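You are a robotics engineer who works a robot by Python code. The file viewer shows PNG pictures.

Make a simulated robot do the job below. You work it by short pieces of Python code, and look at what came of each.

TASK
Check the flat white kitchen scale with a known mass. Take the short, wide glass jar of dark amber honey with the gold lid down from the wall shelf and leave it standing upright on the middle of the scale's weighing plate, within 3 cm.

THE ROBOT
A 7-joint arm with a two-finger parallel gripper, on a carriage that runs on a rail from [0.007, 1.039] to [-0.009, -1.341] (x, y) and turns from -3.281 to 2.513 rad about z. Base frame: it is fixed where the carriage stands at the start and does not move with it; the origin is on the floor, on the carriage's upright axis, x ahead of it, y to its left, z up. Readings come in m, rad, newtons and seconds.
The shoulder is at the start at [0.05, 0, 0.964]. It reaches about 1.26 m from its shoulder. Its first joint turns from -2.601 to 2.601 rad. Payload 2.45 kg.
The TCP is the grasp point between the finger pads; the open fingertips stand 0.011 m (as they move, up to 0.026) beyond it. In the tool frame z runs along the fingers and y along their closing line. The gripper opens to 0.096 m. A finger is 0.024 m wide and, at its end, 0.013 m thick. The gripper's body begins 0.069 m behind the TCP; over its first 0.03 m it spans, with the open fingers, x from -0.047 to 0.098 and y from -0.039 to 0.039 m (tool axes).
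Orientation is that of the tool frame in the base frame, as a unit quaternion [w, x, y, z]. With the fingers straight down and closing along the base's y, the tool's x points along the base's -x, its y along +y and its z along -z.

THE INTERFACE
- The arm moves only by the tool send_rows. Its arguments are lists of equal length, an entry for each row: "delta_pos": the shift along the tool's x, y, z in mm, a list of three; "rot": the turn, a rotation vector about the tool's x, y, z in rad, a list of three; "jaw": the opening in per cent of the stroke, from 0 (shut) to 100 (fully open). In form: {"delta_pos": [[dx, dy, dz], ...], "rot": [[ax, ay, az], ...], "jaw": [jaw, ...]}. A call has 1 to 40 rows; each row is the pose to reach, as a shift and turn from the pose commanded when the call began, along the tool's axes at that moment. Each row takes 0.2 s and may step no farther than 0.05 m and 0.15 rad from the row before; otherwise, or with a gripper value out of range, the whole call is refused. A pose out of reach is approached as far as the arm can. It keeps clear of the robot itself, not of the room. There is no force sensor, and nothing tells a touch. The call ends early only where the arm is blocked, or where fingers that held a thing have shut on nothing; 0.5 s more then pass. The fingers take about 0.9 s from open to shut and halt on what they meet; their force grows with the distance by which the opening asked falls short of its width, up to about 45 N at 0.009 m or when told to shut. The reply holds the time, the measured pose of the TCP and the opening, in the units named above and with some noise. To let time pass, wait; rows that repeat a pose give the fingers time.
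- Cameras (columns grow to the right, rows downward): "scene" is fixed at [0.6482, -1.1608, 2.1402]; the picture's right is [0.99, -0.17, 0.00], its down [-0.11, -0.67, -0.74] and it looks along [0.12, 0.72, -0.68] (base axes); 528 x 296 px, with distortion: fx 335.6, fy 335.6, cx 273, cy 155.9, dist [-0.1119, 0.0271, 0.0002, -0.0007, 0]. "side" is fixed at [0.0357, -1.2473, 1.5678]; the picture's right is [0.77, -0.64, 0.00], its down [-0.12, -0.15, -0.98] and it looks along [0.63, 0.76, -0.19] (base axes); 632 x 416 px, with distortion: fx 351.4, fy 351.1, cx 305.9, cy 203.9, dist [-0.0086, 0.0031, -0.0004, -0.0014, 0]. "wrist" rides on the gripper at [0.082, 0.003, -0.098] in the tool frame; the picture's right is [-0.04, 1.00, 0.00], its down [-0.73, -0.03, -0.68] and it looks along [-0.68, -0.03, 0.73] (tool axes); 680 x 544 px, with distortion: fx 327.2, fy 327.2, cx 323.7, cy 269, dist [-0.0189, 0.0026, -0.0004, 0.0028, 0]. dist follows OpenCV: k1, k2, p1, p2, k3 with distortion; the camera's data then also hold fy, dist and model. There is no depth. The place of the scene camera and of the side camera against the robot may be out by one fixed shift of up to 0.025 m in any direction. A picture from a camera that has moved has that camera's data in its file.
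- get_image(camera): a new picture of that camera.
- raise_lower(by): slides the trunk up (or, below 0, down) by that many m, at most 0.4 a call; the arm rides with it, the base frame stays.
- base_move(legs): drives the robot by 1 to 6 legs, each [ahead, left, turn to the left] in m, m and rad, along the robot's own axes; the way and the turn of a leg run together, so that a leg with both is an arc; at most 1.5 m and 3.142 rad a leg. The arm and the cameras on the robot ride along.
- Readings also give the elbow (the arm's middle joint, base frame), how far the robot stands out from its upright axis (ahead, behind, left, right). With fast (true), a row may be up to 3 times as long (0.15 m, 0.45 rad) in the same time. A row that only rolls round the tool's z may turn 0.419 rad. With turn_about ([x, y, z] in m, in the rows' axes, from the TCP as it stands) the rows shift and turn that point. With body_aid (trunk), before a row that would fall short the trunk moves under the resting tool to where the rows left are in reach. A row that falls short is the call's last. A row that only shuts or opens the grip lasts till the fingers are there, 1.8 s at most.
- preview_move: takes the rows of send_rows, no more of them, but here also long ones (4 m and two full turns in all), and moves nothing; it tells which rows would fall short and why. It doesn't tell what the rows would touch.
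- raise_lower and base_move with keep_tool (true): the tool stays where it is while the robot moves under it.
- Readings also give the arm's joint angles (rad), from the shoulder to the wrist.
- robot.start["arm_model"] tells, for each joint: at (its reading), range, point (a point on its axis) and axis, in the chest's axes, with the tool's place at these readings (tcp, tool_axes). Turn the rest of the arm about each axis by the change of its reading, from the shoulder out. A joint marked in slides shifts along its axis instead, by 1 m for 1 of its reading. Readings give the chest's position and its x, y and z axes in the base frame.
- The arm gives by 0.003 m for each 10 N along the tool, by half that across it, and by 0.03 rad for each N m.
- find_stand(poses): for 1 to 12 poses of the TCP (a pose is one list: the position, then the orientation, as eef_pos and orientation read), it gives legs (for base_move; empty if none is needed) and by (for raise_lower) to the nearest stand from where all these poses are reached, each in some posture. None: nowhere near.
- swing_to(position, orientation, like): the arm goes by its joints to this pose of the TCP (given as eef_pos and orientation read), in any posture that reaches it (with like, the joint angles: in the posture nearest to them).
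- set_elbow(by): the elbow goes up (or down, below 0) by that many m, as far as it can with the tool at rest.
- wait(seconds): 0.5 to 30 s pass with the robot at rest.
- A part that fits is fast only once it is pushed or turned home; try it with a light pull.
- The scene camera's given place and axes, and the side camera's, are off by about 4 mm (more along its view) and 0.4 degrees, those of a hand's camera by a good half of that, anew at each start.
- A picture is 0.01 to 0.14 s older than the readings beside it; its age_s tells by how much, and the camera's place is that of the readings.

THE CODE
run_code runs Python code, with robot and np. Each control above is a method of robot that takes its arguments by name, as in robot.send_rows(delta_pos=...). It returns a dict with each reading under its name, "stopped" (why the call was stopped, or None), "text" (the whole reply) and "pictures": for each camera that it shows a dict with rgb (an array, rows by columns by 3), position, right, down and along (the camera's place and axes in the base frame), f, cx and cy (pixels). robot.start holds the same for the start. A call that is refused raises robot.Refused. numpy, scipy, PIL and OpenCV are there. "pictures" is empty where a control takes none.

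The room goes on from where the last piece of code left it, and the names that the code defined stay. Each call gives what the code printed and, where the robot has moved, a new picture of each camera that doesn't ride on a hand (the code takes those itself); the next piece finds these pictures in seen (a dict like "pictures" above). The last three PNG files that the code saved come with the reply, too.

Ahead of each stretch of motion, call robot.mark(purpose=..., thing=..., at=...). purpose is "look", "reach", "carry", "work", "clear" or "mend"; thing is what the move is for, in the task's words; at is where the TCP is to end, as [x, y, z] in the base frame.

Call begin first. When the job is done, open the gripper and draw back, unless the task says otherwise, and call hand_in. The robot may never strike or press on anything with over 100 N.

Request:
begin()

```text
The code runs in /workdir/runs/start0.
time: 0.0
eef_pos: [0.2848, -0.4738, 0.9995]
orientation: [0.001, 0.0, 1.0, -0.003]
grip_width: 0.096
joint angles: [1.11, 2.016, 0.063, 0.063, 0.0, -2.011, -1.11]
elbow: [0.2431, -0.3901, 1.1734]
trunk travel left (down, up): [-0.469, 0.241]
robot x, y, heading: [-0.0006, -0.0002, 0.001]
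stands out: [0.334, 0.218, 1.25, 1.551]
chest position: [-0.0003, -0.0005, 0.9636]
chest axes: [[1.0, 0.0, 0.0], [0.0, 1.0, 0.0], [0.0, 0.0, 1.0]]
at 0 s; pictures: scene, side
```

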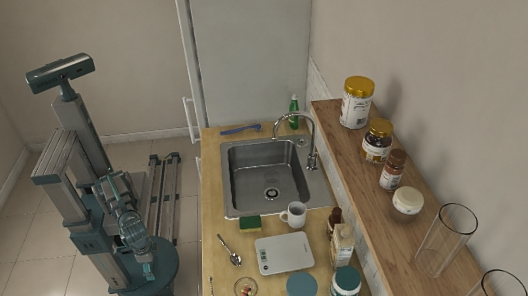

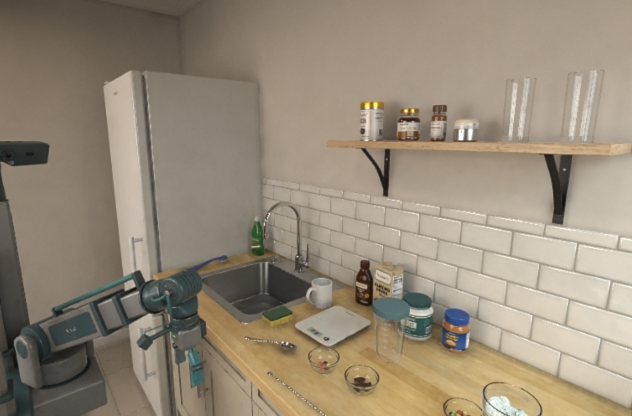

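```python
from PIL import Image
import cv2
print({k:v for k,v in robot.start.items() if k not in('pictures',)})
P=robot.start['pictures']
for k,p in P.items():
    print(k,{a:b for a,b in p.items() if a!='rgb'})
def crop(p,box,s,name):
    im=Image.fromarray(p['rgb']).crop(box); im=im.resize((im.width*s,im.height*s),Image.BICUBIC); im.save(name)
crop(P['scene'],(230,60,480,296),4,'a.png')
crop(P['side'],(340,80,520,170),6,'b.png')
w=robot.get_image(camera='wrist')
print(w.keys())
Image.fromarray(w['pictures']['wrist']['rgb']).save('c.png')
```

```text
{'stopped': None, 'text': 'time: 0.0\neef_pos: [0.2848, -0.4738, 0.9995]\norientation: [0.001, 0.0, 1.0, -0.003]\ngrip_width: 0.096\njoint angles: [1.11, 2.016, 0.063, 0.063, 0.0, -2.011, -1.11]\nelbow: [0.2431, -0.3901, 1.1734]\ntrunk travel left (down, up): [-0.469, 0.241]\nrobot x, y, heading: [-0.0006, -0.0002, 0.001]\nstands out: [0.334, 0.218, 1.25, 1.551]\nchest position: [-0.0003, -0.0005, 0.9636]\nchest axes: [[1.0, 0.0, 0.0], [0.0, 1.0, 0.0], [0.0, 0.0, 1.0]]', 'time': 0.0, 'eef_pos': [0.2848, -0.4738, 0.9995], 'orientation': [0.001, 0.0, 1.0, -0.003], 'grip_width': 0.096, 'joint angles': [1.11, 2.016, 0.063, 0.063, 0.0, -2.011, -1.11], 'elbow': [0.2431, -0.3901, 1.1734], 'trunk travel left (down, up)': [-0.469, 0.241], 'robot x, y, heading': [-0.0006, -0.0002, 0.001], 'stands out': [0.334, 0.218, 1.25, 1.551], 'chest position': [-0.0003, -0.0005, 0.9636], 'chest axes': [[1.0, 0.0, 0.0], [0.0, 1.0, 0.0], [0.0, 0.0, 1.0]], 'arm_model': {'at': [1.11003, 2.01568, 0.06231, 0.06231, 0.0, -2.00992, -1.11003], 'range': [[-2.56563, 2.56563], [0.66323, 2.40855], [0.0, 0.29671], [0.0, 0.29671], [-2.86234, 2.86234], [-2.00713, 2.00713], [-3.00197, 3.00197]], 'point': [[0.05, 0.0, -0.13], [0.05, 0.0, 0.0], [0.2115, -0.3253,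 0.1732], [0.2446, -0.392, 0.2086], [0.2446, -0.392, 0.2086], [0.2847, -0.4728, 0.2517], [0.2848, -0.4731, 0.1867]], 'axis': [[0.0, 0.0, -1.0], [-0.8957, -0.4446, 0.0], [0.4013, -0.8085, 0.4304], [0.4013, -0.8085, 0.4304], [0.4013, -0.8085, 0.4304], [-0.8957, -0.4446, 0.0], [0.0025, -0.0051, -1.0]], 'slides': [False, False, True, True, False, False, False], 'tcp': [0.2852, -0.4739, 0.0351], 'tool_axes': [[-1.0, 0.0, -0.0025], [0.0, 1.0, -0.0051], [0.0025, -0.0051, -1.0]]}}
scene {'position': array([ 0.6482, -1.1608,  2.1402]), 'right': array([ 0.9856, -0.1689,  0.    ]), 'down': array([-0.1145, -0.6682, -0.7351]), 'along': array([ 0.1242,  0.7245, -0.6779]), 'f': 335.6, 'cx': 273.0, 'cy': 155.9, 'fy': 335.6, 'dist': array([-0.1119,  0.0271,  0.0002, -0.0007,  0.    ]), 'model': 'radial', 'age_s': 0.023}
wrist {'position': array([ 0.2024, -0.4706,  1.0971]), 'right': array([ 0.0406,  0.9992, -0.0043]), 'down': array([ 0.733 , -0.0268,  0.6797]), 'along': array([ 0.6791, -0.0307, -0.7334]), 'f': 327.2, 'cx': 323.7, 'cy': 269.0, 'fy': 327.2, 'dist': array([-0.0189,  0.0026, -0.0004,  0.0028,  0.    ]), 'model': 'radial', 'age_s': 0.022}
side {'position': array([ 0.0357, -1.2473,  1.5678]), 'right': array([ 0.77  , -0.6381,  0.    ]), 'down': array([-0.1221, -0.1473, -0.9815]), 'along': array([ 0.6263,  0.7558, -0.1913]), 'f': 351.4, 'cx': 305.9, 'cy': 203.9, 'fy': 351.1, 'dist': array([-0.0086,  0.0031, -0.0004, -0.0014,  0.    ]), 'model': 'radial', 'age_s': 0.017}
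dict_keys(['stopped', 'text', 'taken', 'pictures'])
at 0 s; pictures: a.png, b.png, c.png
```

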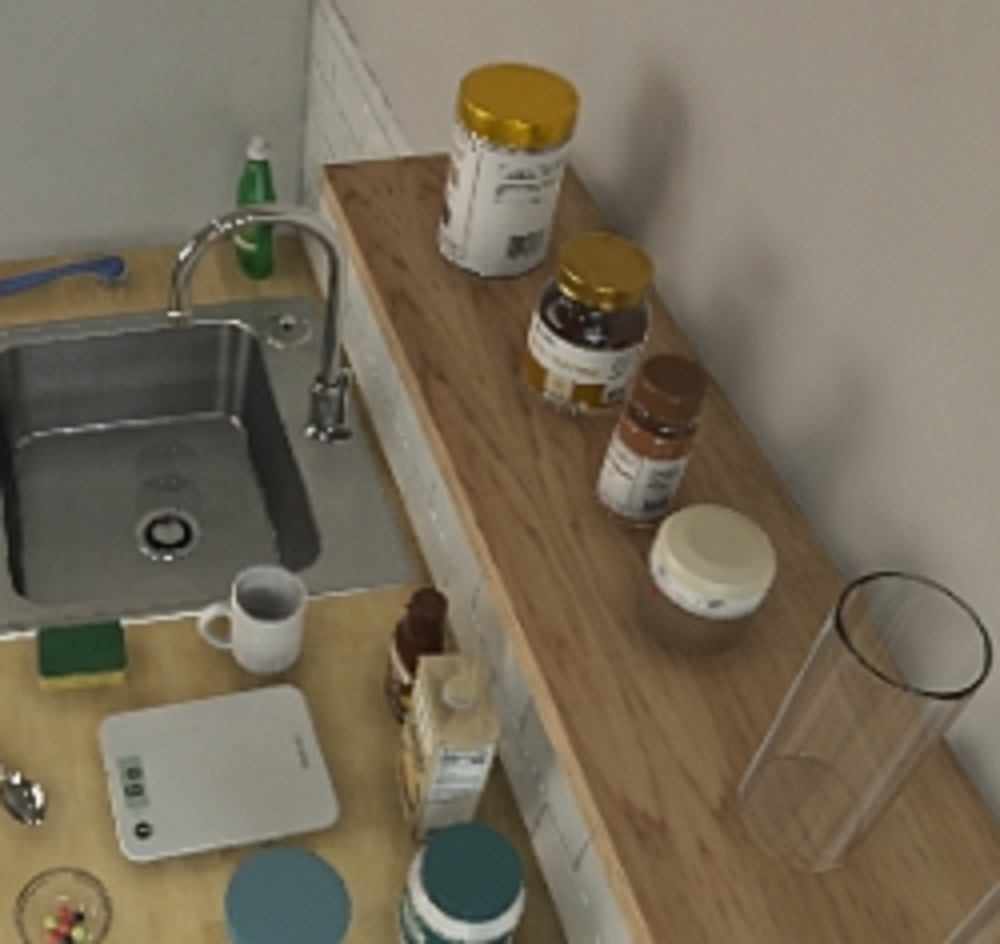

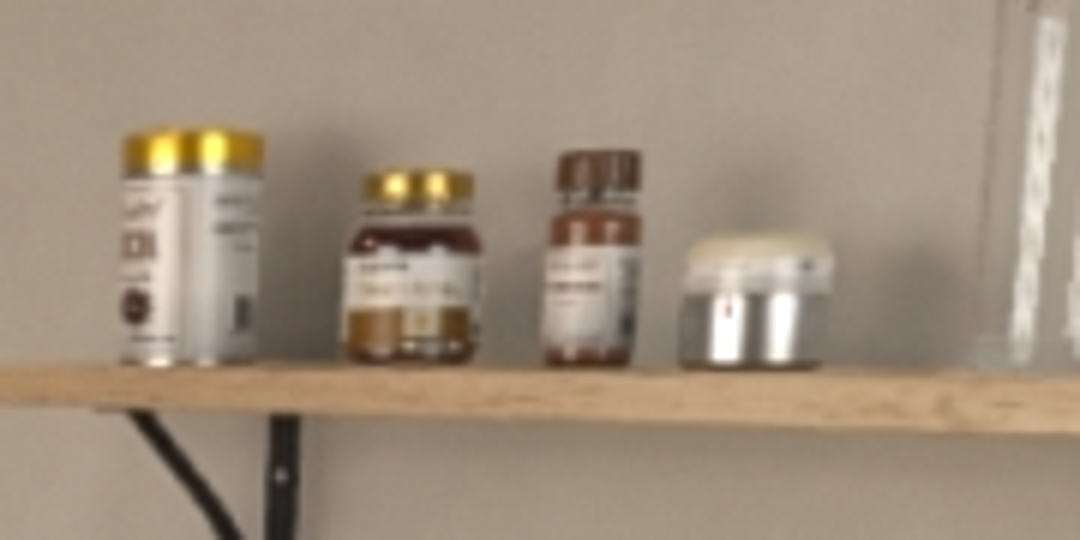

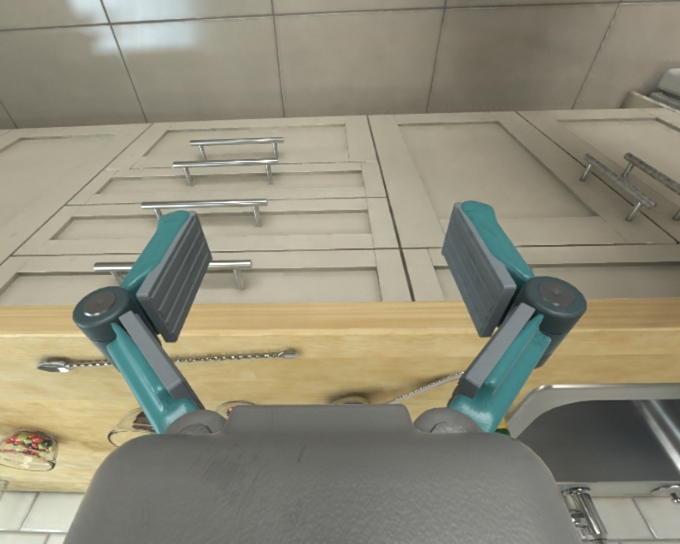

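```python
from scipy.spatial.transform import Rotation as Rot
def K(p): return np.array([[p['f'],0,p['cx']],[0,p.get('fy',p['f']),p['cy']],[0,0,1.]])
def Rc(p): return np.array([p['right'],p['down'],p['along']],float)
def ray(p,u,v):
    xy=cv2.undistortPoints(np.array([[[u,v]]],float),K(p),np.array(p['dist'],float))[0,0]
    d=Rc(p).T@np.array([xy[0],xy[1],1.]); return np.array(p['position'],float),d/np.linalg.norm(d)
def proj(p,X):
    X=np.atleast_2d(np.array(X,float)); c=(X-p['position'])@Rc(p).T
    return cv2.projectPoints(c,np.zeros(3),np.zeros(3),K(p),np.array(p['dist'],float))[0][:,0]
def tri(*obs):
    A=np.zeros((3,3));b=np.zeros(3);rs=[ray(*o) for o in obs]
    for o,d in rs:
        M=np.eye(3)-np.outer(d,d);A+=M;b+=M@o
    X=np.linalg.solve(A,b)
    return X.round(4),[round(np.linalg.norm(np.cross(X-o,d)),4) for o,d in rs]
def onz(p,u,v,z):
    o,d=ray(p,u,v); return (o+d*(z-o[2])/d[2]).round(4)
S,D=P['scene'],P['side']
sa=lambda x,y:(S,230+(x+.5)/4-.5,60+(y+.5)/4-.5)
db=lambda x,y:(D,340+(x+.5)/6-.5,80+(y+.5)/6-.5)
print('honey top',tri(sa(605,262),db(418,172)))
print('tin top',tri(sa(518,93),db(193,131)))
print('spice top',tri(sa(672,377),db(599,152)))
print('cream top',tri(sa(714,545),db(760,236)))
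def avg(cam,n=8):
    L=[robot.get_image(camera=cam)['pictures'][cam] for i in range(n)]
    p=dict(L[-1]); p['rgb']=np.mean([l['rgb'] for l in L],0).round().astype(np.uint8); return p
S=avg('scene');D=avg('side')
crop(S,(240,190,370,296),8,'a.png')
crop(D,(270,250,450,400),6,'b.png')
crop(S,(335,90,435,210),8,'c.png')
```

```text
honey top (array([ 1.013 , -0.5765,  1.6525]), [np.float64(0.0008), np.float64(0.0008)])
tin top (array([ 1.0078, -0.4283,  1.6833]), [np.float64(0.0006), np.float64(0.0006)])
spice top (array([ 1.006 , -0.6832,  1.6556]), [np.float64(0.0007), np.float64(0.0007)])
cream top (array([ 1.0025, -0.7677,  1.6131]), [np.float64(0.0011), np.float64(0.0011)])
at 0 s; pictures: a.png, b.png, c.png
```

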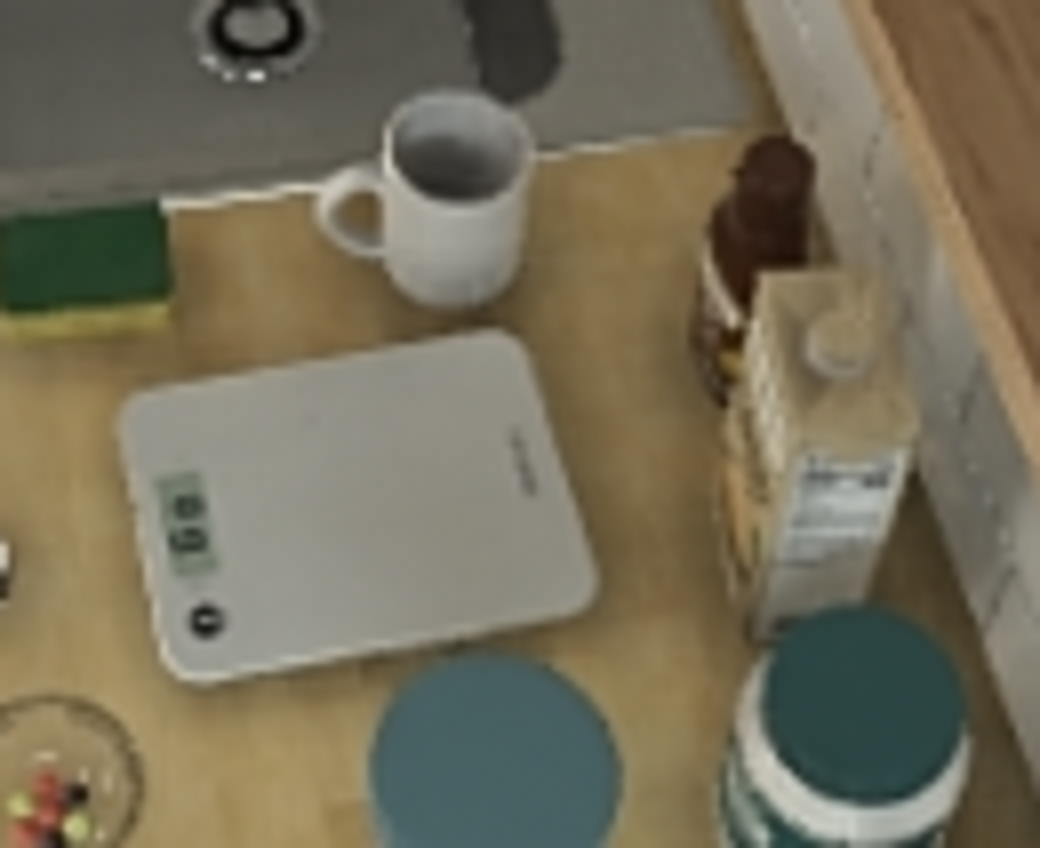

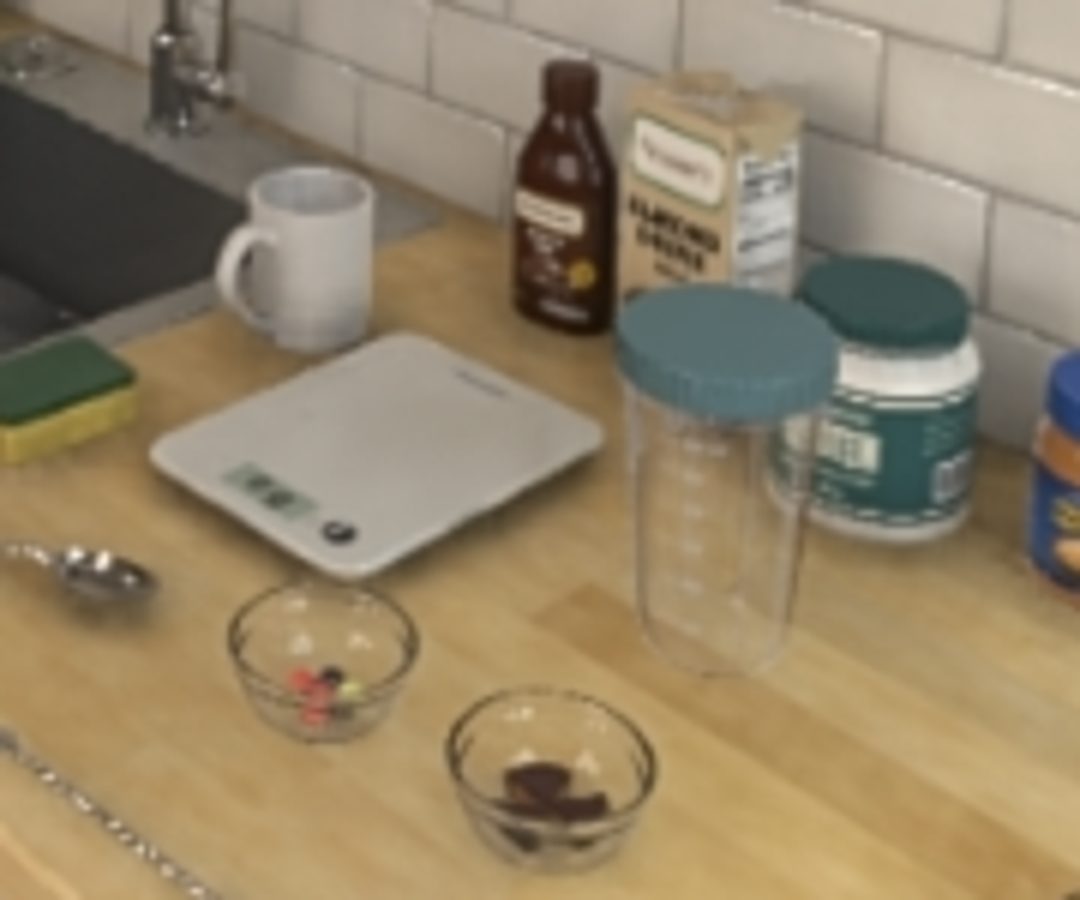

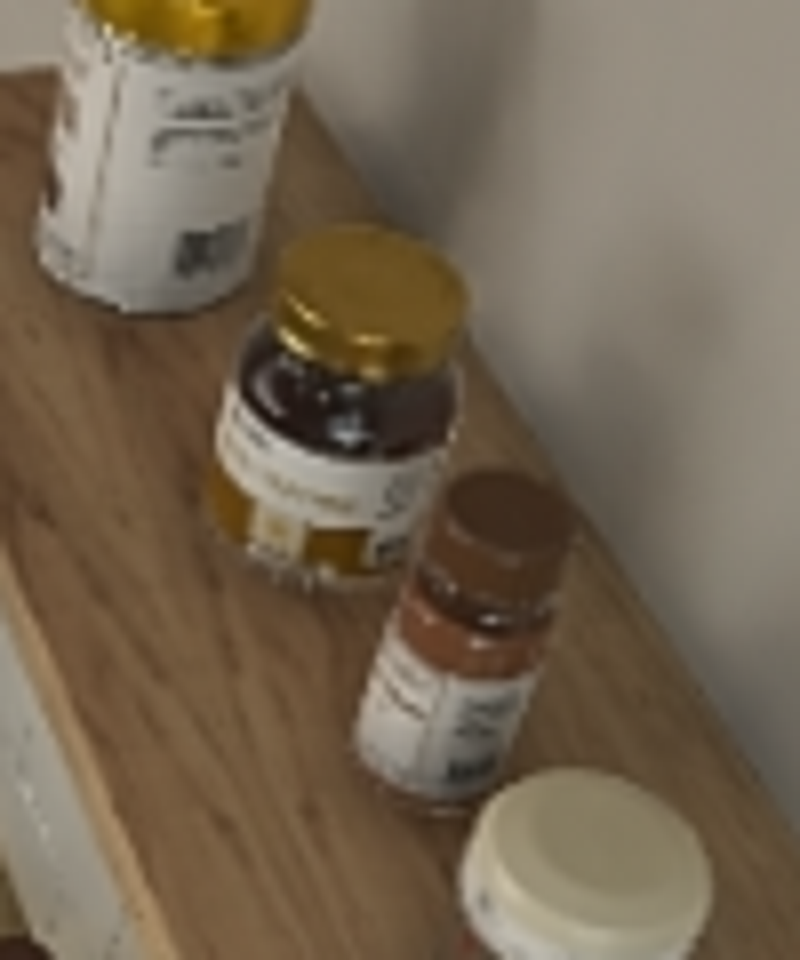

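```python
s2=lambda x,y:(S,240+(x+.5)/8-.5,190+(y+.5)/8-.5)
d2=lambda x,y:(D,270+(x+.5)/6-.5,250+(y+.5)/6-.5)
print('button',tri(s2(206,620),d2(338,532)))
print('display',tri(s2(187,524),d2(270,491)))
print('logo',tri(s2(522,462),d2(482,383)))
print('cuplid',tri(s2(495,768),d2(727,335)))
print('mug',tri(s2(457,145),d2(311,190)))
print('protein',tri(s2(865,695),d2(885,292)))
print('bottle',tri(s2(777,160),d2(571,67)))
print('sponge corner',tri(s2(170,298),d2(135,376)))
print('sponge corner b',tri(s2(166,325),d2(135,415)))
print('sink corner',tri(s2(755,127),d2(445,220)))
print('bowl',tri(s2(48,785),d2(323,640)))
z=tri(s2(206,620),d2(338,532))[0][2]
for c in [(112,398),(515,322),(607,605),(178,692)]: print(onz(*s2(*c),z))
for c in [(140,450),(402,326),(615,432),(348,582)]: print(onz(*d2(*c),z))
# shelf
print('shelf corner', tri(sa(323,165),(D,327,141)))
print('jar sides/bottom')
for x,y in [(343,300),(482,300),(412,365),(362,185),(474,185),(412,228),(412,203)]:
    o,d=ray(*db(x,y)); t=((np.array([1.013,-.5765])-o[:2])@d[:2])/(d[:2]@d[:2]); print((x,y),(o+d*t).round(4))
def toolR(r): q=r['orientation']; return Rot.from_quat([q[1],q[2],q[3],q[0]]).as_matrix()
r=robot.start;R0=toolR(r);p0=np.array(r['eef_pos'])
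pts=[p0+R0@np.array(v) for v in [(0,0,0),(0,.048,.011),(0,-.048,.011),(.082,.003,-.098)]]
def overlay(p,box,s,pts,name):
    im=Image.fromarray(p['rgb']).crop(box); im=np.array(im.resize((im.width*s,im.height*s),Image.BICUBIC))
    for u,v in proj(p,pts):
        cv2.circle(im,(int((u-box[0]+.5)*s),int((v-box[1]+.5)*s)),3,(255,0,0),-1)
    Image.fromarray(im).save(name)
overlay(S,(100,200,196,296),9,pts,'a.png');overlay(D,(120,260,250,400),7,pts,'b.png')
```

```text
button (array([ 0.7314, -0.5051,  0.9345]), [np.float64(0.0022), np.float64(0.0022)])
display (array([ 0.7304, -0.4506,  0.9339]), [np.float64(0.0026), np.float64(0.0026)])
logo (array([ 0.9052, -0.4451,  0.9357]), [np.float64(0.0023), np.float64(0.0023)])
cuplid (array([ 0.8289, -0.6743,  1.0826]), [np.float64(0.0027), np.float64(0.0027)])
mug (array([ 0.9006, -0.2951,  1.0114]), [np.float64(0.0025), np.float64(0.0025)])
protein (array([ 1.0041, -0.6512,  1.0411]), [np.float64(0.0023), np.float64(0.0023)])
bottle (array([ 1.0365, -0.3939,  1.0916]), [np.float64(0.0028), np.float64(0.0028)])
sponge corner (array([ 0.7406, -0.3173,  0.9435]), [np.float64(0.0012), np.float64(0.0012)])
sponge corner b (array([ 0.7381, -0.3189,  0.9201]), [np.float64(0.0022), np.float64(0.0022)])
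sink corner (array([ 1.097 , -0.2311,  0.9102]), [np.float64(0.0007), np.float64(0.0007)])
bowl (array([ 0.6452, -0.5868,  0.9519]), [np.float64(0.0026), np.float64(0.0026)])
[ 0.7015 -0.3675  0.9345]
[ 0.9211 -0.3568  0.9345]
[ 0.927  -0.5292  0.9345]
[ 0.7112 -0.5387  0.9345]
[ 0.7011 -0.3752  0.9345]
[ 0.9211 -0.3632  0.9345]
[ 0.924  -0.5353  0.9345]
[ 0.7048 -0.5441  0.9345]
shelf corner (array([ 0.9178, -0.2993,  1.5496]), [np.float64(0.0026), np.float64(0.0026)])
jar sides/bottom
(343, 300) [ 0.9927 -0.5487  1.5866]
(482, 300) [ 1.0328 -0.6073  1.5864]
(412, 365) [ 1.0146 -0.5789  1.5526]
(362, 185) [ 0.997  -0.5542  1.646 ]
(474, 185) [ 1.0289 -0.601   1.6451]
(412, 228) [ 1.0125 -0.5758  1.6236]
(412, 203) [ 1.0122 -0.5753  1.6364]
at 0 s; pictures: a.png, b.png
```

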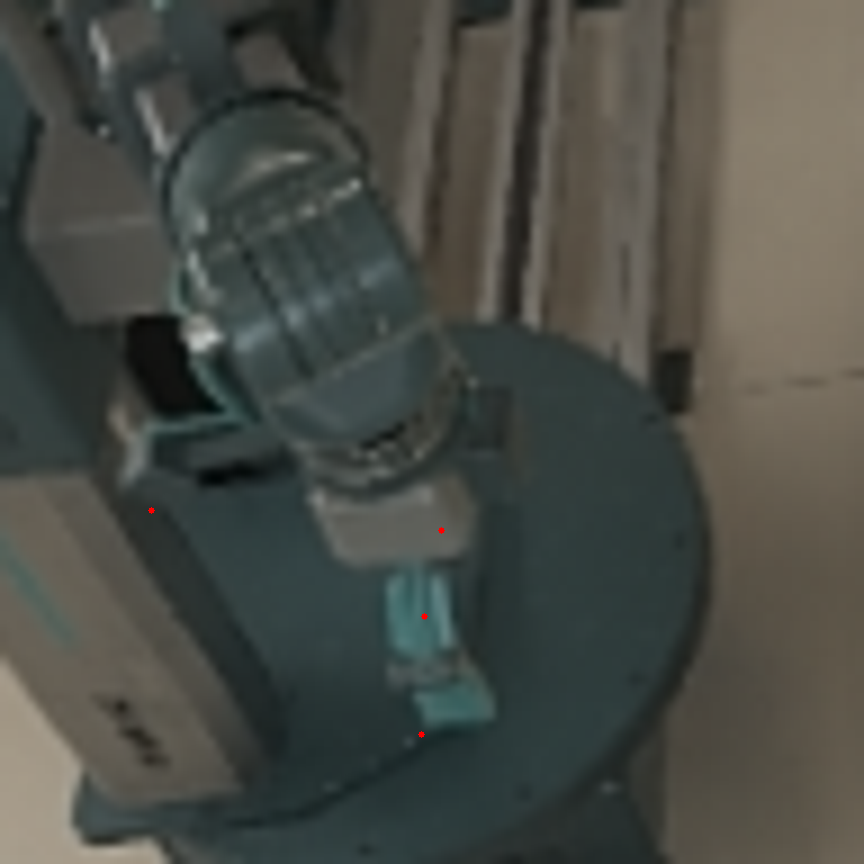

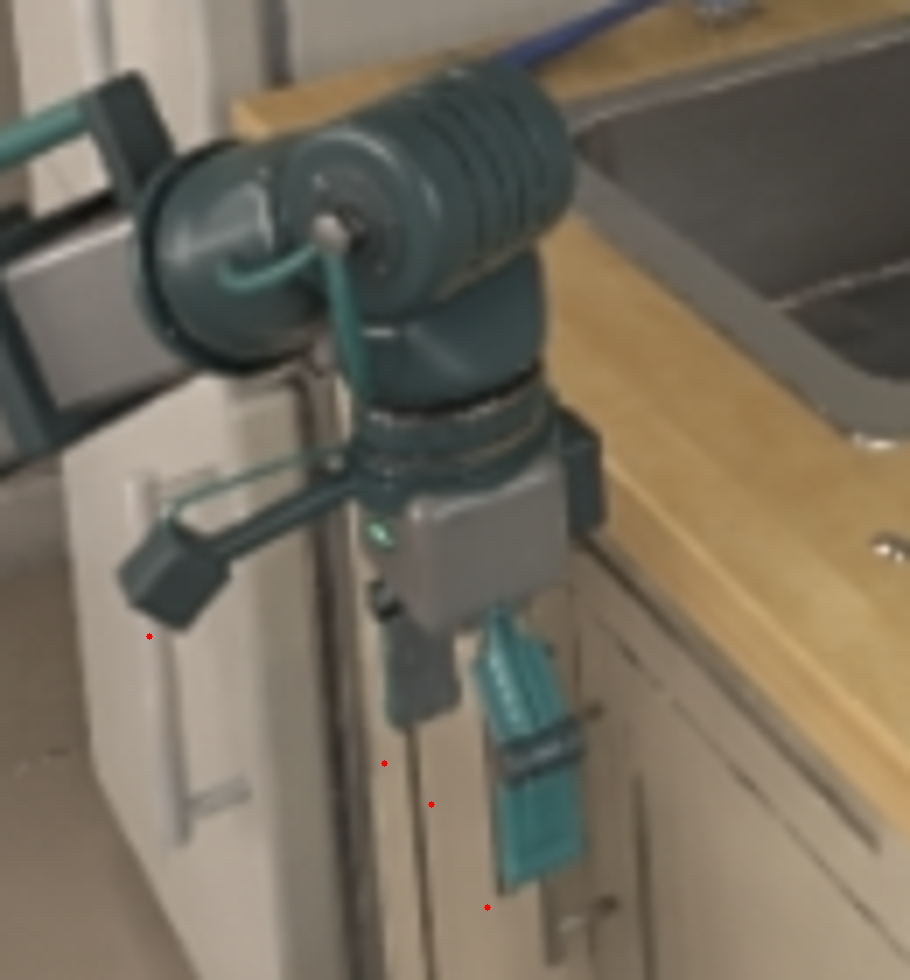

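```python
from scipy.optimize import least_squares
s3=lambda x,y:(S,100+(x+.5)/9-.5,200+(y+.5)/9-.5)
d3=lambda x,y:(D,120+(x+.5)/7-.5,260+(y+.5)/7-.5)
X,e=tri(s3(458,722),d3(545,878)); print(X,e, X-(p0+R0@np.array([0,-.058,.011])))
M=robot.start['arm_model']
def fk(q,chest):
    T=np.eye(4)
    for i in range(7):
        d=q[i]-M['at'][i];a=np.array(M['axis'][i]);a/=np.linalg.norm(a);pt=np.array(M['point'][i]);E=np.eye(4)
        if M['slides'][i]:E[:3,3]=a*d
        else:
            E[:3,:3]=Rot.from_rotvec(a*d).as_matrix();E[:3,3]=pt-E[:3,:3]@pt
        T=T@E
    return T[:3,:3]@np.array(M['tcp'])+T[:3,3]+chest, T[:3,:3]@np.array(M['tool_axes']).T
def ik(p,R,chest,q0):
    def ex(x): return np.array([x[0],x[1],x[2],x[2],x[3],x[4],x[5]])
    def f(x):
        a,B=fk(ex(x),chest); return np.r_[a-p,0.3*Rot.from_matrix(B@R.T).as_rotvec()]
    s=least_squares(f,np.delete(np.array(q0,float),3)); return ex(s.x).round(3),round(s.cost,7)
def ori(yaw,pitch):
    y,p=np.radians([yaw,pitch]);z=np.array([np.cos(y)*np.cos(p),np.sin(y)*np.cos(p),-np.sin(p)]);yy=np.array([np.sin(y),-np.cos(y),0]);return np.c_[np.cross(yy,z),yy,z]
def quat(R): q=Rot.from_matrix(R).as_quat(); return [q[3],q[0],q[1],q[2]]
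ch=np.array([0,0,0.9636+.23])
for yaw in(0,-10):
  for pitch in (20,25):
    R=ori(yaw,pitch);print(yaw,pitch)
    for p in [np.array([1.0,-.577,1.59])-.13*R[:,2],(1.0,-.577,1.59),(1.0,-.577,1.61),(.8,-.55,1.61),(.78,-.48,1.3),(.8,-.45,.975)]:
        print(ik(np.array(p),R,ch,[.6,2,.2,.2,.7,-1,-2.5]),ik(np.array(p),R,ch,[.6,2,.2,.2,-2.4,1,-1]))
print(robot.find_stand(poses=[[1.0,-.577,1.61]+quat(ori(0,25)),[.8,-.45,.975]+quat(ori(0,25))]))
```

```text
[ 0.3026 -0.523   0.9929] [np.float64(0.0024), np.float64(0.0024)] [0.01777835 0.00886496 0.00405178]
0 20
(array([ 0.746,  2.115,  0.267,  0.267,  0.776, -1.145, -3.833]), np.float64(0.0)) (array([ 0.746,  2.115,  0.267,  0.267, -2.366,  1.145, -0.691]), np.float64(0.0))
(array([ 0.658,  2.033,  0.297,  0.297,  0.733, -1.032, -3.833]), np.float64(0.0)) (array([ 0.658,  2.033,  0.297,  0.297, -2.408,  1.033, -0.691]), np.float64(0.0))
(array([ 0.658,  2.05 ,  0.302,  0.302,  0.727, -1.045, -3.82 ]), np.float64(0.0)) (array([ 0.658,  2.05 ,  0.302,  0.302, -2.415,  1.045, -0.678]), np.float64(0.0))
(array([ 0.789,  2.135,  0.229,  0.229,  0.803, -1.184, -3.845]), np.float64(0.0)) (array([ 0.789,  2.135,  0.229,  0.229, -2.338,  1.185, -0.704]), np.float64(0.0))
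(array([ 0.739,  1.819,  0.137,  0.137,  0.9  , -0.941, -4.083]), np.float64(0.0)) (array([ 0.739,  1.819,  0.137,  0.137, -2.241,  0.941, -0.941]), np.float64(0.0))
(array([ 0.689,  1.37 ,  0.131,  0.131,  1.263, -0.677, -4.599]), np.float64(0.0)) (array([ 0.689,  1.369,  0.131,  0.131, -1.879,  0.678, -1.458]), np.float64(0.0))
0 25
(array([ 0.737,  2.135,  0.278,  0.278,  0.705, -1.222, -3.79 ]), np.float64(0.0)) (array([ 0.737,  2.135,  0.278,  0.278, -2.437,  1.223, -0.649]), np.float64(0.0))
(array([ 0.653,  2.046,  0.304,  0.304,  0.663, -1.107, -3.79 ]), np.float64(0.0)) (array([ 0.653,  2.046,  0.304,  0.304, -2.478,  1.108, -0.649]), np.float64(0.0))
(array([ 0.653,  2.062,  0.308,  0.308,  0.658, -1.121, -3.779]), np.float64(0.0)) (array([ 0.653,  2.062,  0.308,  0.308, -2.483,  1.121, -0.638]), np.float64(0.0))
(array([ 0.782,  2.148,  0.236,  0.236,  0.736, -1.257, -3.811]), np.float64(0.0)) (array([ 0.782,  2.148,  0.235,  0.235, -2.405,  1.258, -0.67 ]), np.float64(0.0))
(array([ 0.732,  1.84 ,  0.142,  0.142,  0.802, -1.004, -4.011]), np.float64(0.0)) (array([ 0.733,  1.84 ,  0.142,  0.142, -2.34 ,  1.004, -0.87 ]), np.float64(0.0))
(array([ 0.682,  1.395,  0.132,  0.132,  1.097, -0.697, -4.454]), np.float64(0.0)) (array([ 0.683,  1.395,  0.132,  0.132, -2.044,  0.698, -1.313]), np.float64(0.0))
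-10 20
(array([ 0.691,  2.133,  0.253,  0.253,  0.569, -1.037, -3.648]), np.float64(0.0)) (array([ 0.691,  2.133,  0.253,  0.253, -2.572,  1.037, -0.507]), np.float64(0.0))
(array([ 0.626,  2.041,  0.289,  0.289,  0.537, -0.929, -3.648]), np.float64(0.0)) (array([ 0.626,  2.041,  0.289,  0.289, -2.605,  0.929, -0.507]), np.float64(0.0))
(array([ 0.626,  2.058,  0.293,  0.293,  0.531, -0.944, -3.637]), np.float64(0.0)) (array([ 0.626,  2.058,  0.293,  0.293, -2.611,  0.944, -0.496]), np.float64(0.0))
(array([ 0.753,  2.148,  0.219,  0.219,  0.622, -1.078, -3.688]), np.float64(0.0)) (array([ 0.753,  2.148,  0.219,  0.219, -2.519,  1.079, -0.546]), np.float64(0.0))
(array([ 0.698,  1.826,  0.127,  0.127,  0.72 , -0.794, -3.887]), np.float64(0.0)) (array([ 0.699,  1.826,  0.127,  0.127, -2.422,  0.794, -0.746]), np.float64(0.0))
(array([ 0.646,  1.364,  0.122,  0.122,  1.206, -0.475, -4.48 ]), np.float64(0.0)) (array([ 0.646,  1.364,  0.122,  0.122, -1.935,  0.475, -1.339]), np.float64(0.0))
-10 25
(array([ 0.684,  2.152,  0.264,  0.264,  0.512, -1.127, -3.61 ]), np.float64(0.0)) (array([ 0.684,  2.152,  0.264,  0.264, -2.63 ,  1.127, -0.468]), np.float64(0.0))
(array([ 0.622,  2.053,  0.296,  0.296,  0.48 , -1.015, -3.61 ]), np.float64(0.0)) (array([ 0.622,  2.053,  0.296,  0.296, -2.661,  1.015, -0.468]), np.float64(0.0))
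(array([ 0.622,  2.07 ,  0.3  ,  0.3  ,  0.475, -1.03 , -3.601]), np.float64(0.0)) (array([ 0.622,  2.07 ,  0.3  ,  0.3  , -2.666,  1.03 , -0.459]), np.float64(0.0))
(array([ 0.747,  2.161,  0.227,  0.227,  0.565, -1.161, -3.655]), np.float64(0.0)) (array([ 0.748,  2.161,  0.227,  0.227, -2.576,  1.162, -0.513]), np.float64(0.0))
(array([ 0.693,  1.847,  0.133,  0.133,  0.626, -0.874, -3.813]), np.float64(0.0)) (array([ 0.693,  1.847,  0.133,  0.133, -2.515,  0.874, -0.671]), np.float64(0.0))
(array([ 0.642,  1.39 ,  0.123,  0.123,  0.986, -0.511, -4.273]), np.float64(0.0)) (array([ 0.642,  1.39 ,  0.123,  0.123, -2.156,  0.512, -1.131]), np.float64(0.0))
{'stopped': None, 'text': 'legs: [[-0.0024, -0.3677, 0.0]]\nby: 0.2', 'legs': [[-0.0024, -0.3677, 0.0]], 'by': 0.2, 'pictures': {}}
at 0 s; pictures: scene, side
```

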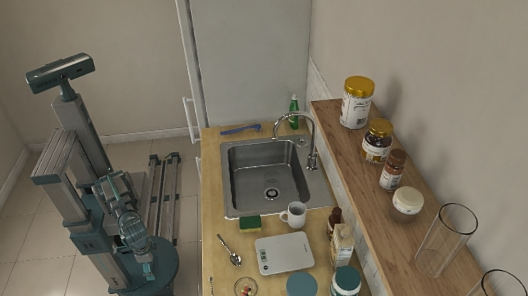

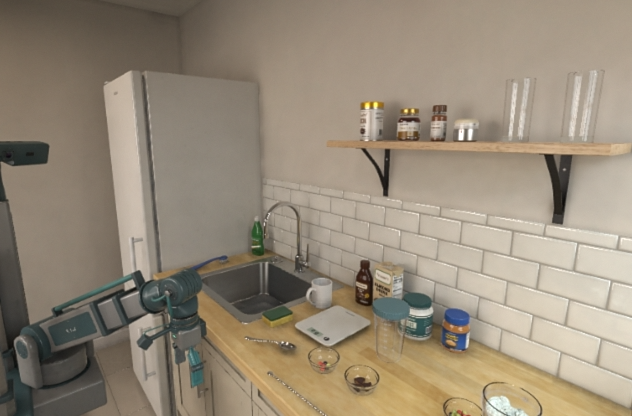

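```python
Rg=ori(0,25); G=np.array([0.996,-0.584,1.596]); pre=G-0.13*Rg[:,2]
robot.mark(purpose='reach',thing='glass jar of dark amber honey with the gold lid',at=G.tolist())
r=robot.base_move(legs=[[-0.0013,-0.2,0]]);print(r['stopped'])
r=robot.raise_lower(by=0.2);print(r['text'])
def ss(t): t=np.clip(t,0,1); return t*t*(3-2*t)
def bez(Ps,s):
    Ps=[np.array(p,float) for p in Ps]
    while len(Ps)>1: Ps=[a*(1-s)+b*s for a,b in zip(Ps,Ps[1:])]
    return Ps[0]
def rows(p0,R0,path):
    return dict(delta_pos=[(R0.T@(p-p0)*1000).tolist() for p,R,j in path],rot=[Rot.from_matrix(R0.T@R).as_rotvec().tolist() for p,R,j in path],jaw=[float(j) for p,R,j in path])
def check(r,path):
    q=r['joint angles'];pp=np.array(r['eef_pos']);RR=toolR(r)
    for p,R,j in path:
        q,c=ik(p,R,np.array(r['chest position']),q)
        print(p.round(3),q,round(np.linalg.norm(p-pp),3),round(Rot.from_matrix(RR.T@R).magnitude(),3));pp,RR=p,R
def trap(t,a=.2):
    t=np.clip(t,0,1);v=1/(1-a)
    return v*t*t/(2*a) if t<a else (1-v*(1-t)**2/(2*a) if t>1-a else v*(t-a/2))
p0=np.array(r['eef_pos']);R0=toolR(r)
N=32;path=[]
for i in range(1,N+1):
    t=i/N
    p=bez([p0,p0+[.2,0,.15],pre+[-.2,0,0],pre],trap(t))
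    R=ori(0,90-65*trap(t/.7))@Rot.from_rotvec([0,0,-np.pi*(1-trap((t-.03)/.92))]).as_matrix()
    path.append((p,R,100))
check(r,path)
print(robot.preview_move(**rows(p0,R0,path))['text'])
```

```text
None
time: 4.7
eef_pos: [0.2847, -0.6782, 1.1972]
orientation: [0.001, -0.001, 1.0, -0.003]
grip_width: 0.096
joint angles: [1.11, 2.018, 0.063, 0.063, 0.0, -2.012, -1.11]
elbow: [0.2443, -0.5941, 1.3702]
trunk travel left (down, up): [-0.669, 0.041]
robot x, y, heading: [0.0008, -0.2048, 0.005]
stands out: [0.334, 0.219, 1.455, 1.347]
chest position: [-0.0015, -0.206, 1.1613]
chest axes: [[1.0, 0.0021, 0.0], [-0.0021, 1.0, 0.0], [0.0, 0.0, 1.0]]
[ 0.287 -0.678  1.199] [ 1.106  2.019  0.063  0.063  0.007 -2.016 -1.103] 0.002 0.008
[ 0.292 -0.678  1.203] [ 1.105  2.025  0.064  0.064  0.028 -2.012 -1.08 ] 0.007 0.024
[ 0.301 -0.678  1.21 ] [ 1.102  2.035  0.066  0.066  0.063 -2.005 -1.028] 0.012 0.05
[ 0.314 -0.678  1.22 ] [ 1.098  2.048  0.068  0.068  0.11  -1.994 -0.945] 0.016 0.076
[ 0.33  -0.677  1.234] [ 1.092  2.065  0.071  0.071  0.169 -1.979 -0.833] 0.021 0.101
[ 0.35  -0.675  1.252] [ 1.08   2.085  0.075  0.075  0.227 -1.962 -0.692] 0.027 0.121
[ 0.373 -0.673  1.273] [ 1.061  2.108  0.081  0.081  0.282 -1.943 -0.523] 0.031 0.14
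[ 0.397 -0.67   1.295] [ 1.042  2.13   0.087  0.087  0.334 -1.921 -0.347] 0.032 0.148
[ 0.42  -0.666  1.318] [ 1.022  2.151  0.092  0.092  0.383 -1.894 -0.172] 0.033 0.148
[ 0.443 -0.662  1.341] [ 1.000e+00  2.171e+00  9.800e-02  9.800e-02  4.280e-01 -1.862e+00
  2.000e-03] 0.033 0.148
[ 0.466 -0.657  1.364] [ 0.979  2.189  0.104  0.104  0.469 -1.827  0.173] 0.033 0.148
[ 0.489 -0.652  1.388] [ 0.956  2.206  0.109  0.109  0.506 -1.787  0.342] 0.033 0.148
[ 0.512 -0.647  1.411] [ 0.932  2.222  0.115  0.115  0.539 -1.744  0.508] 0.033 0.148
[ 0.535 -0.642  1.435] [ 0.908  2.235  0.121  0.121  0.569 -1.696  0.671] 0.033 0.148
[ 0.558 -0.637  1.458] [ 0.883  2.246  0.127  0.127  0.595 -1.645  0.83 ] 0.033 0.148
[ 0.581 -0.631  1.48 ] [ 0.858  2.255  0.133  0.133  0.617 -1.59   0.987] 0.033 0.148
[ 0.604 -0.626  1.502] [ 0.832  2.262  0.138  0.138  0.638 -1.533  1.14 ] 0.032 0.148
[ 0.628 -0.62   1.523] [ 0.806  2.267  0.144  0.144  0.655 -1.472  1.29 ] 0.032 0.148
[ 0.651 -0.615  1.543] [ 0.779  2.27   0.15   0.15   0.666 -1.415  1.438] 0.031 0.144
[ 0.674 -0.61   1.562] [ 0.751  2.272  0.157  0.157  0.667 -1.369  1.586] 0.03 0.14
[ 0.697 -0.605  1.579] [ 0.722  2.274  0.166  0.166  0.658 -1.335  1.736] 0.029 0.136
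[ 0.72  -0.6    1.595] [ 0.693  2.276  0.175  0.175  0.642 -1.312  1.887] 0.028 0.134
[ 0.743 -0.596  1.609] [ 0.664  2.277  0.186  0.186  0.619 -1.299  2.039] 0.028 0.133
[ 0.766 -0.593  1.622] [ 0.638  2.276  0.196  0.196  0.597 -1.286  2.188] 0.027 0.133
[ 0.79  -0.59   1.632] [ 0.613  2.272  0.206  0.206  0.577 -1.273  2.333] 0.026 0.131
[ 0.812 -0.587  1.641] [ 0.591  2.266  0.215  0.215  0.56  -1.259  2.456] 0.025 0.111
[ 0.833 -0.586  1.646] [ 0.573  2.26   0.223  0.223  0.545 -1.246  2.553] 0.021 0.088
[ 0.849 -0.585  1.649] [ 0.56   2.253  0.229  0.229  0.535 -1.235  2.625] 0.017 0.066
[ 0.862 -0.584  1.65 ] [ 0.55   2.247  0.234  0.234  0.527 -1.226  2.671] 0.013 0.043
[ 0.871 -0.584  1.651] [ 0.543  2.242  0.237  0.237  0.522 -1.219  2.694] 0.009 0.02
[ 0.876 -0.584  1.651] [ 0.539  2.239  0.239  0.239  0.52  -1.215  2.697] 0.005 0.002
[ 0.878 -0.584  1.651] [ 0.538  2.238  0.239  0.239  0.519 -1.213  2.698] 0.002 0.0
would fall short: row 30 (row 30: joint 3, 4 at its end (1 is at the shoulder); short by 0.008 m and 4.974 rad; another posture of the arm reaches the last pose; with body_aid the robot looks for a place from which the rows are in reach)
at 5 s; pictures: scene, side
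```

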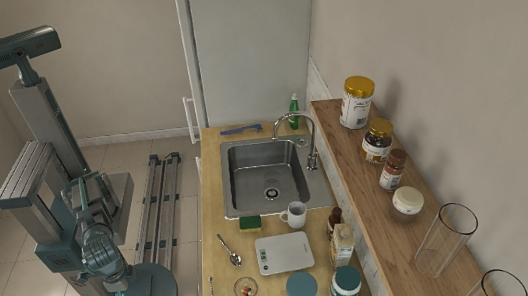

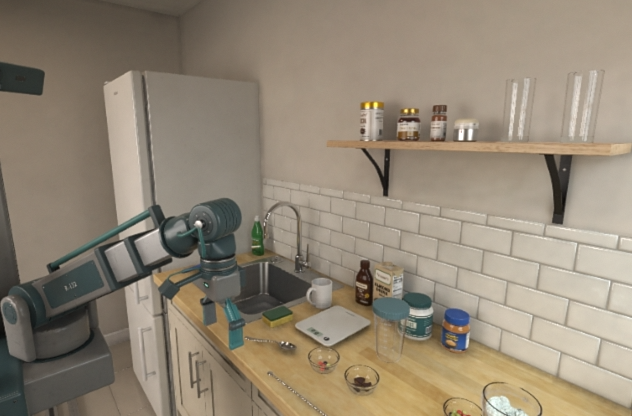

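```python
def rows(p0,R0,path):
    rv=[];last=np.zeros(3)
    for p,R,j in path:
        v=Rot.from_matrix(R0.T@R).as_rotvec();n=np.linalg.norm(v)
        if n>1:
            w=v-2*np.pi*v/n
            if np.linalg.norm(w-last)<np.linalg.norm(v-last): v=w
        rv.append(v.tolist());last=v
    return dict(delta_pos=[(R0.T@(p-p0)*1000).tolist() for p,R,j in path],rot=rv,jaw=[float(j) for p,R,j in path])
N=33;path=[]
for i in range(1,N+1):
    t=i/N
    p=bez([p0,p0+[.2,0,.13],pre+[-.2,0,0],pre],trap(t))
    R=ori(0,90-65*trap(t/.7,.15))@Rot.from_rotvec([0,0,-np.pi*(1-trap((t-.04)/.96))]).as_matrix()
    path.append((p,R,100))
a=rows(p0,R0,path);print(np.round(a['rot'][-6:],3), np.linalg.norm(np.diff(a['rot'],axis=0),axis=1).max())
print(robot.preview_move(**a)['text'])
```

```text
[[-1.574e+00 -1.880e-01  2.476e+00]
 [-1.616e+00 -1.210e-01  2.542e+00]
 [-1.648e+00 -6.600e-02  2.592e+00]
 [-1.670e+00 -2.600e-02  2.627e+00]
 [-1.684e+00 -2.000e-03  2.648e+00]
 [-1.688e+00  6.000e-03  2.655e+00]] 0.1424232001983647
every row is in reach
at 5 s; pictures: scene, side
```

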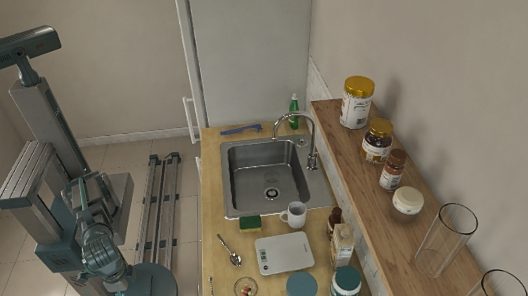

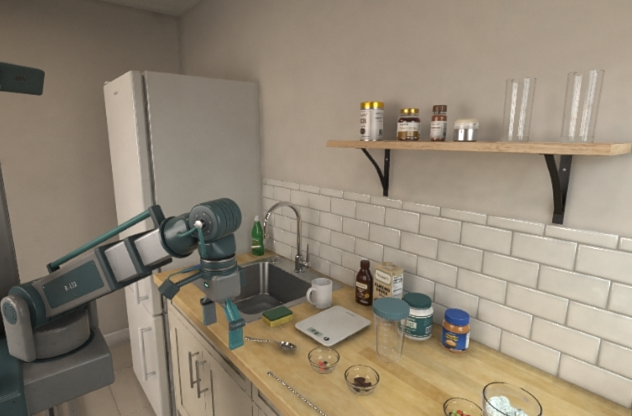

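```python
S1=avg('scene');D1=avg('side');r1=r
robot.mark(purpose='reach',thing='glass jar of dark amber honey with the gold lid',at=pre.tolist())
r=robot.send_rows(**a);print(r['stopped'],r['text'])
W2=avg('wrist',4);S2=avg('scene');D2=avg('side');r2=r
def ring(c,rad,z,n=24): return [(c[0]+rad*np.cos(t),c[1]+rad*np.sin(t),z) for t in np.linspace(0,2*np.pi,n,endpoint=False)]
overlay(W2,(0,0,680,544),2,ring(G,.0355,1.548)+ring(G,.028,1.648),'a.png')
def gpts(r): return [np.array(r['eef_pos'])+toolR(r)@np.array(v) for v in [(0,0,0),(.012,.061,.011),(-.012,.061,.011),(.012,-.048,.011),(-.012,-.048,.011),(.082,.003,-.098)]]
overlay(S2,(260,70,420,190),7,gpts(r),'b.png');overlay(D2,(300,50,460,170),7,gpts(r),'c.png')
```

```text
None time: 11.9
eef_pos: [0.8792, -0.5847, 1.6532]
orientation: [-0.001, 0.842, -0.002, 0.539]
grip_width: 0.096
joint angles: [0.543, 2.239, 0.241, 0.241, 0.52, -1.211, 2.7]
elbow: [0.6149, -0.5436, 1.6855]
joints allow a turn about the tool's z of: [0.175, -5.585]
trunk travel left (down, up): [-0.669, 0.041]
robot x, y, heading: [0.0008, -0.2048, 0.005]
stands out: [0.894, 0.219, 1.455, 1.347]
chest position: [-0.0015, -0.206, 1.1612]
chest axes: [[1.0, 0.0021, 0.0], [-0.0021, 1.0, 0.0], [0.0, 0.0, 1.0]]
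at 12 s; pictures: scene, side, a.png, b.png, c.png
```

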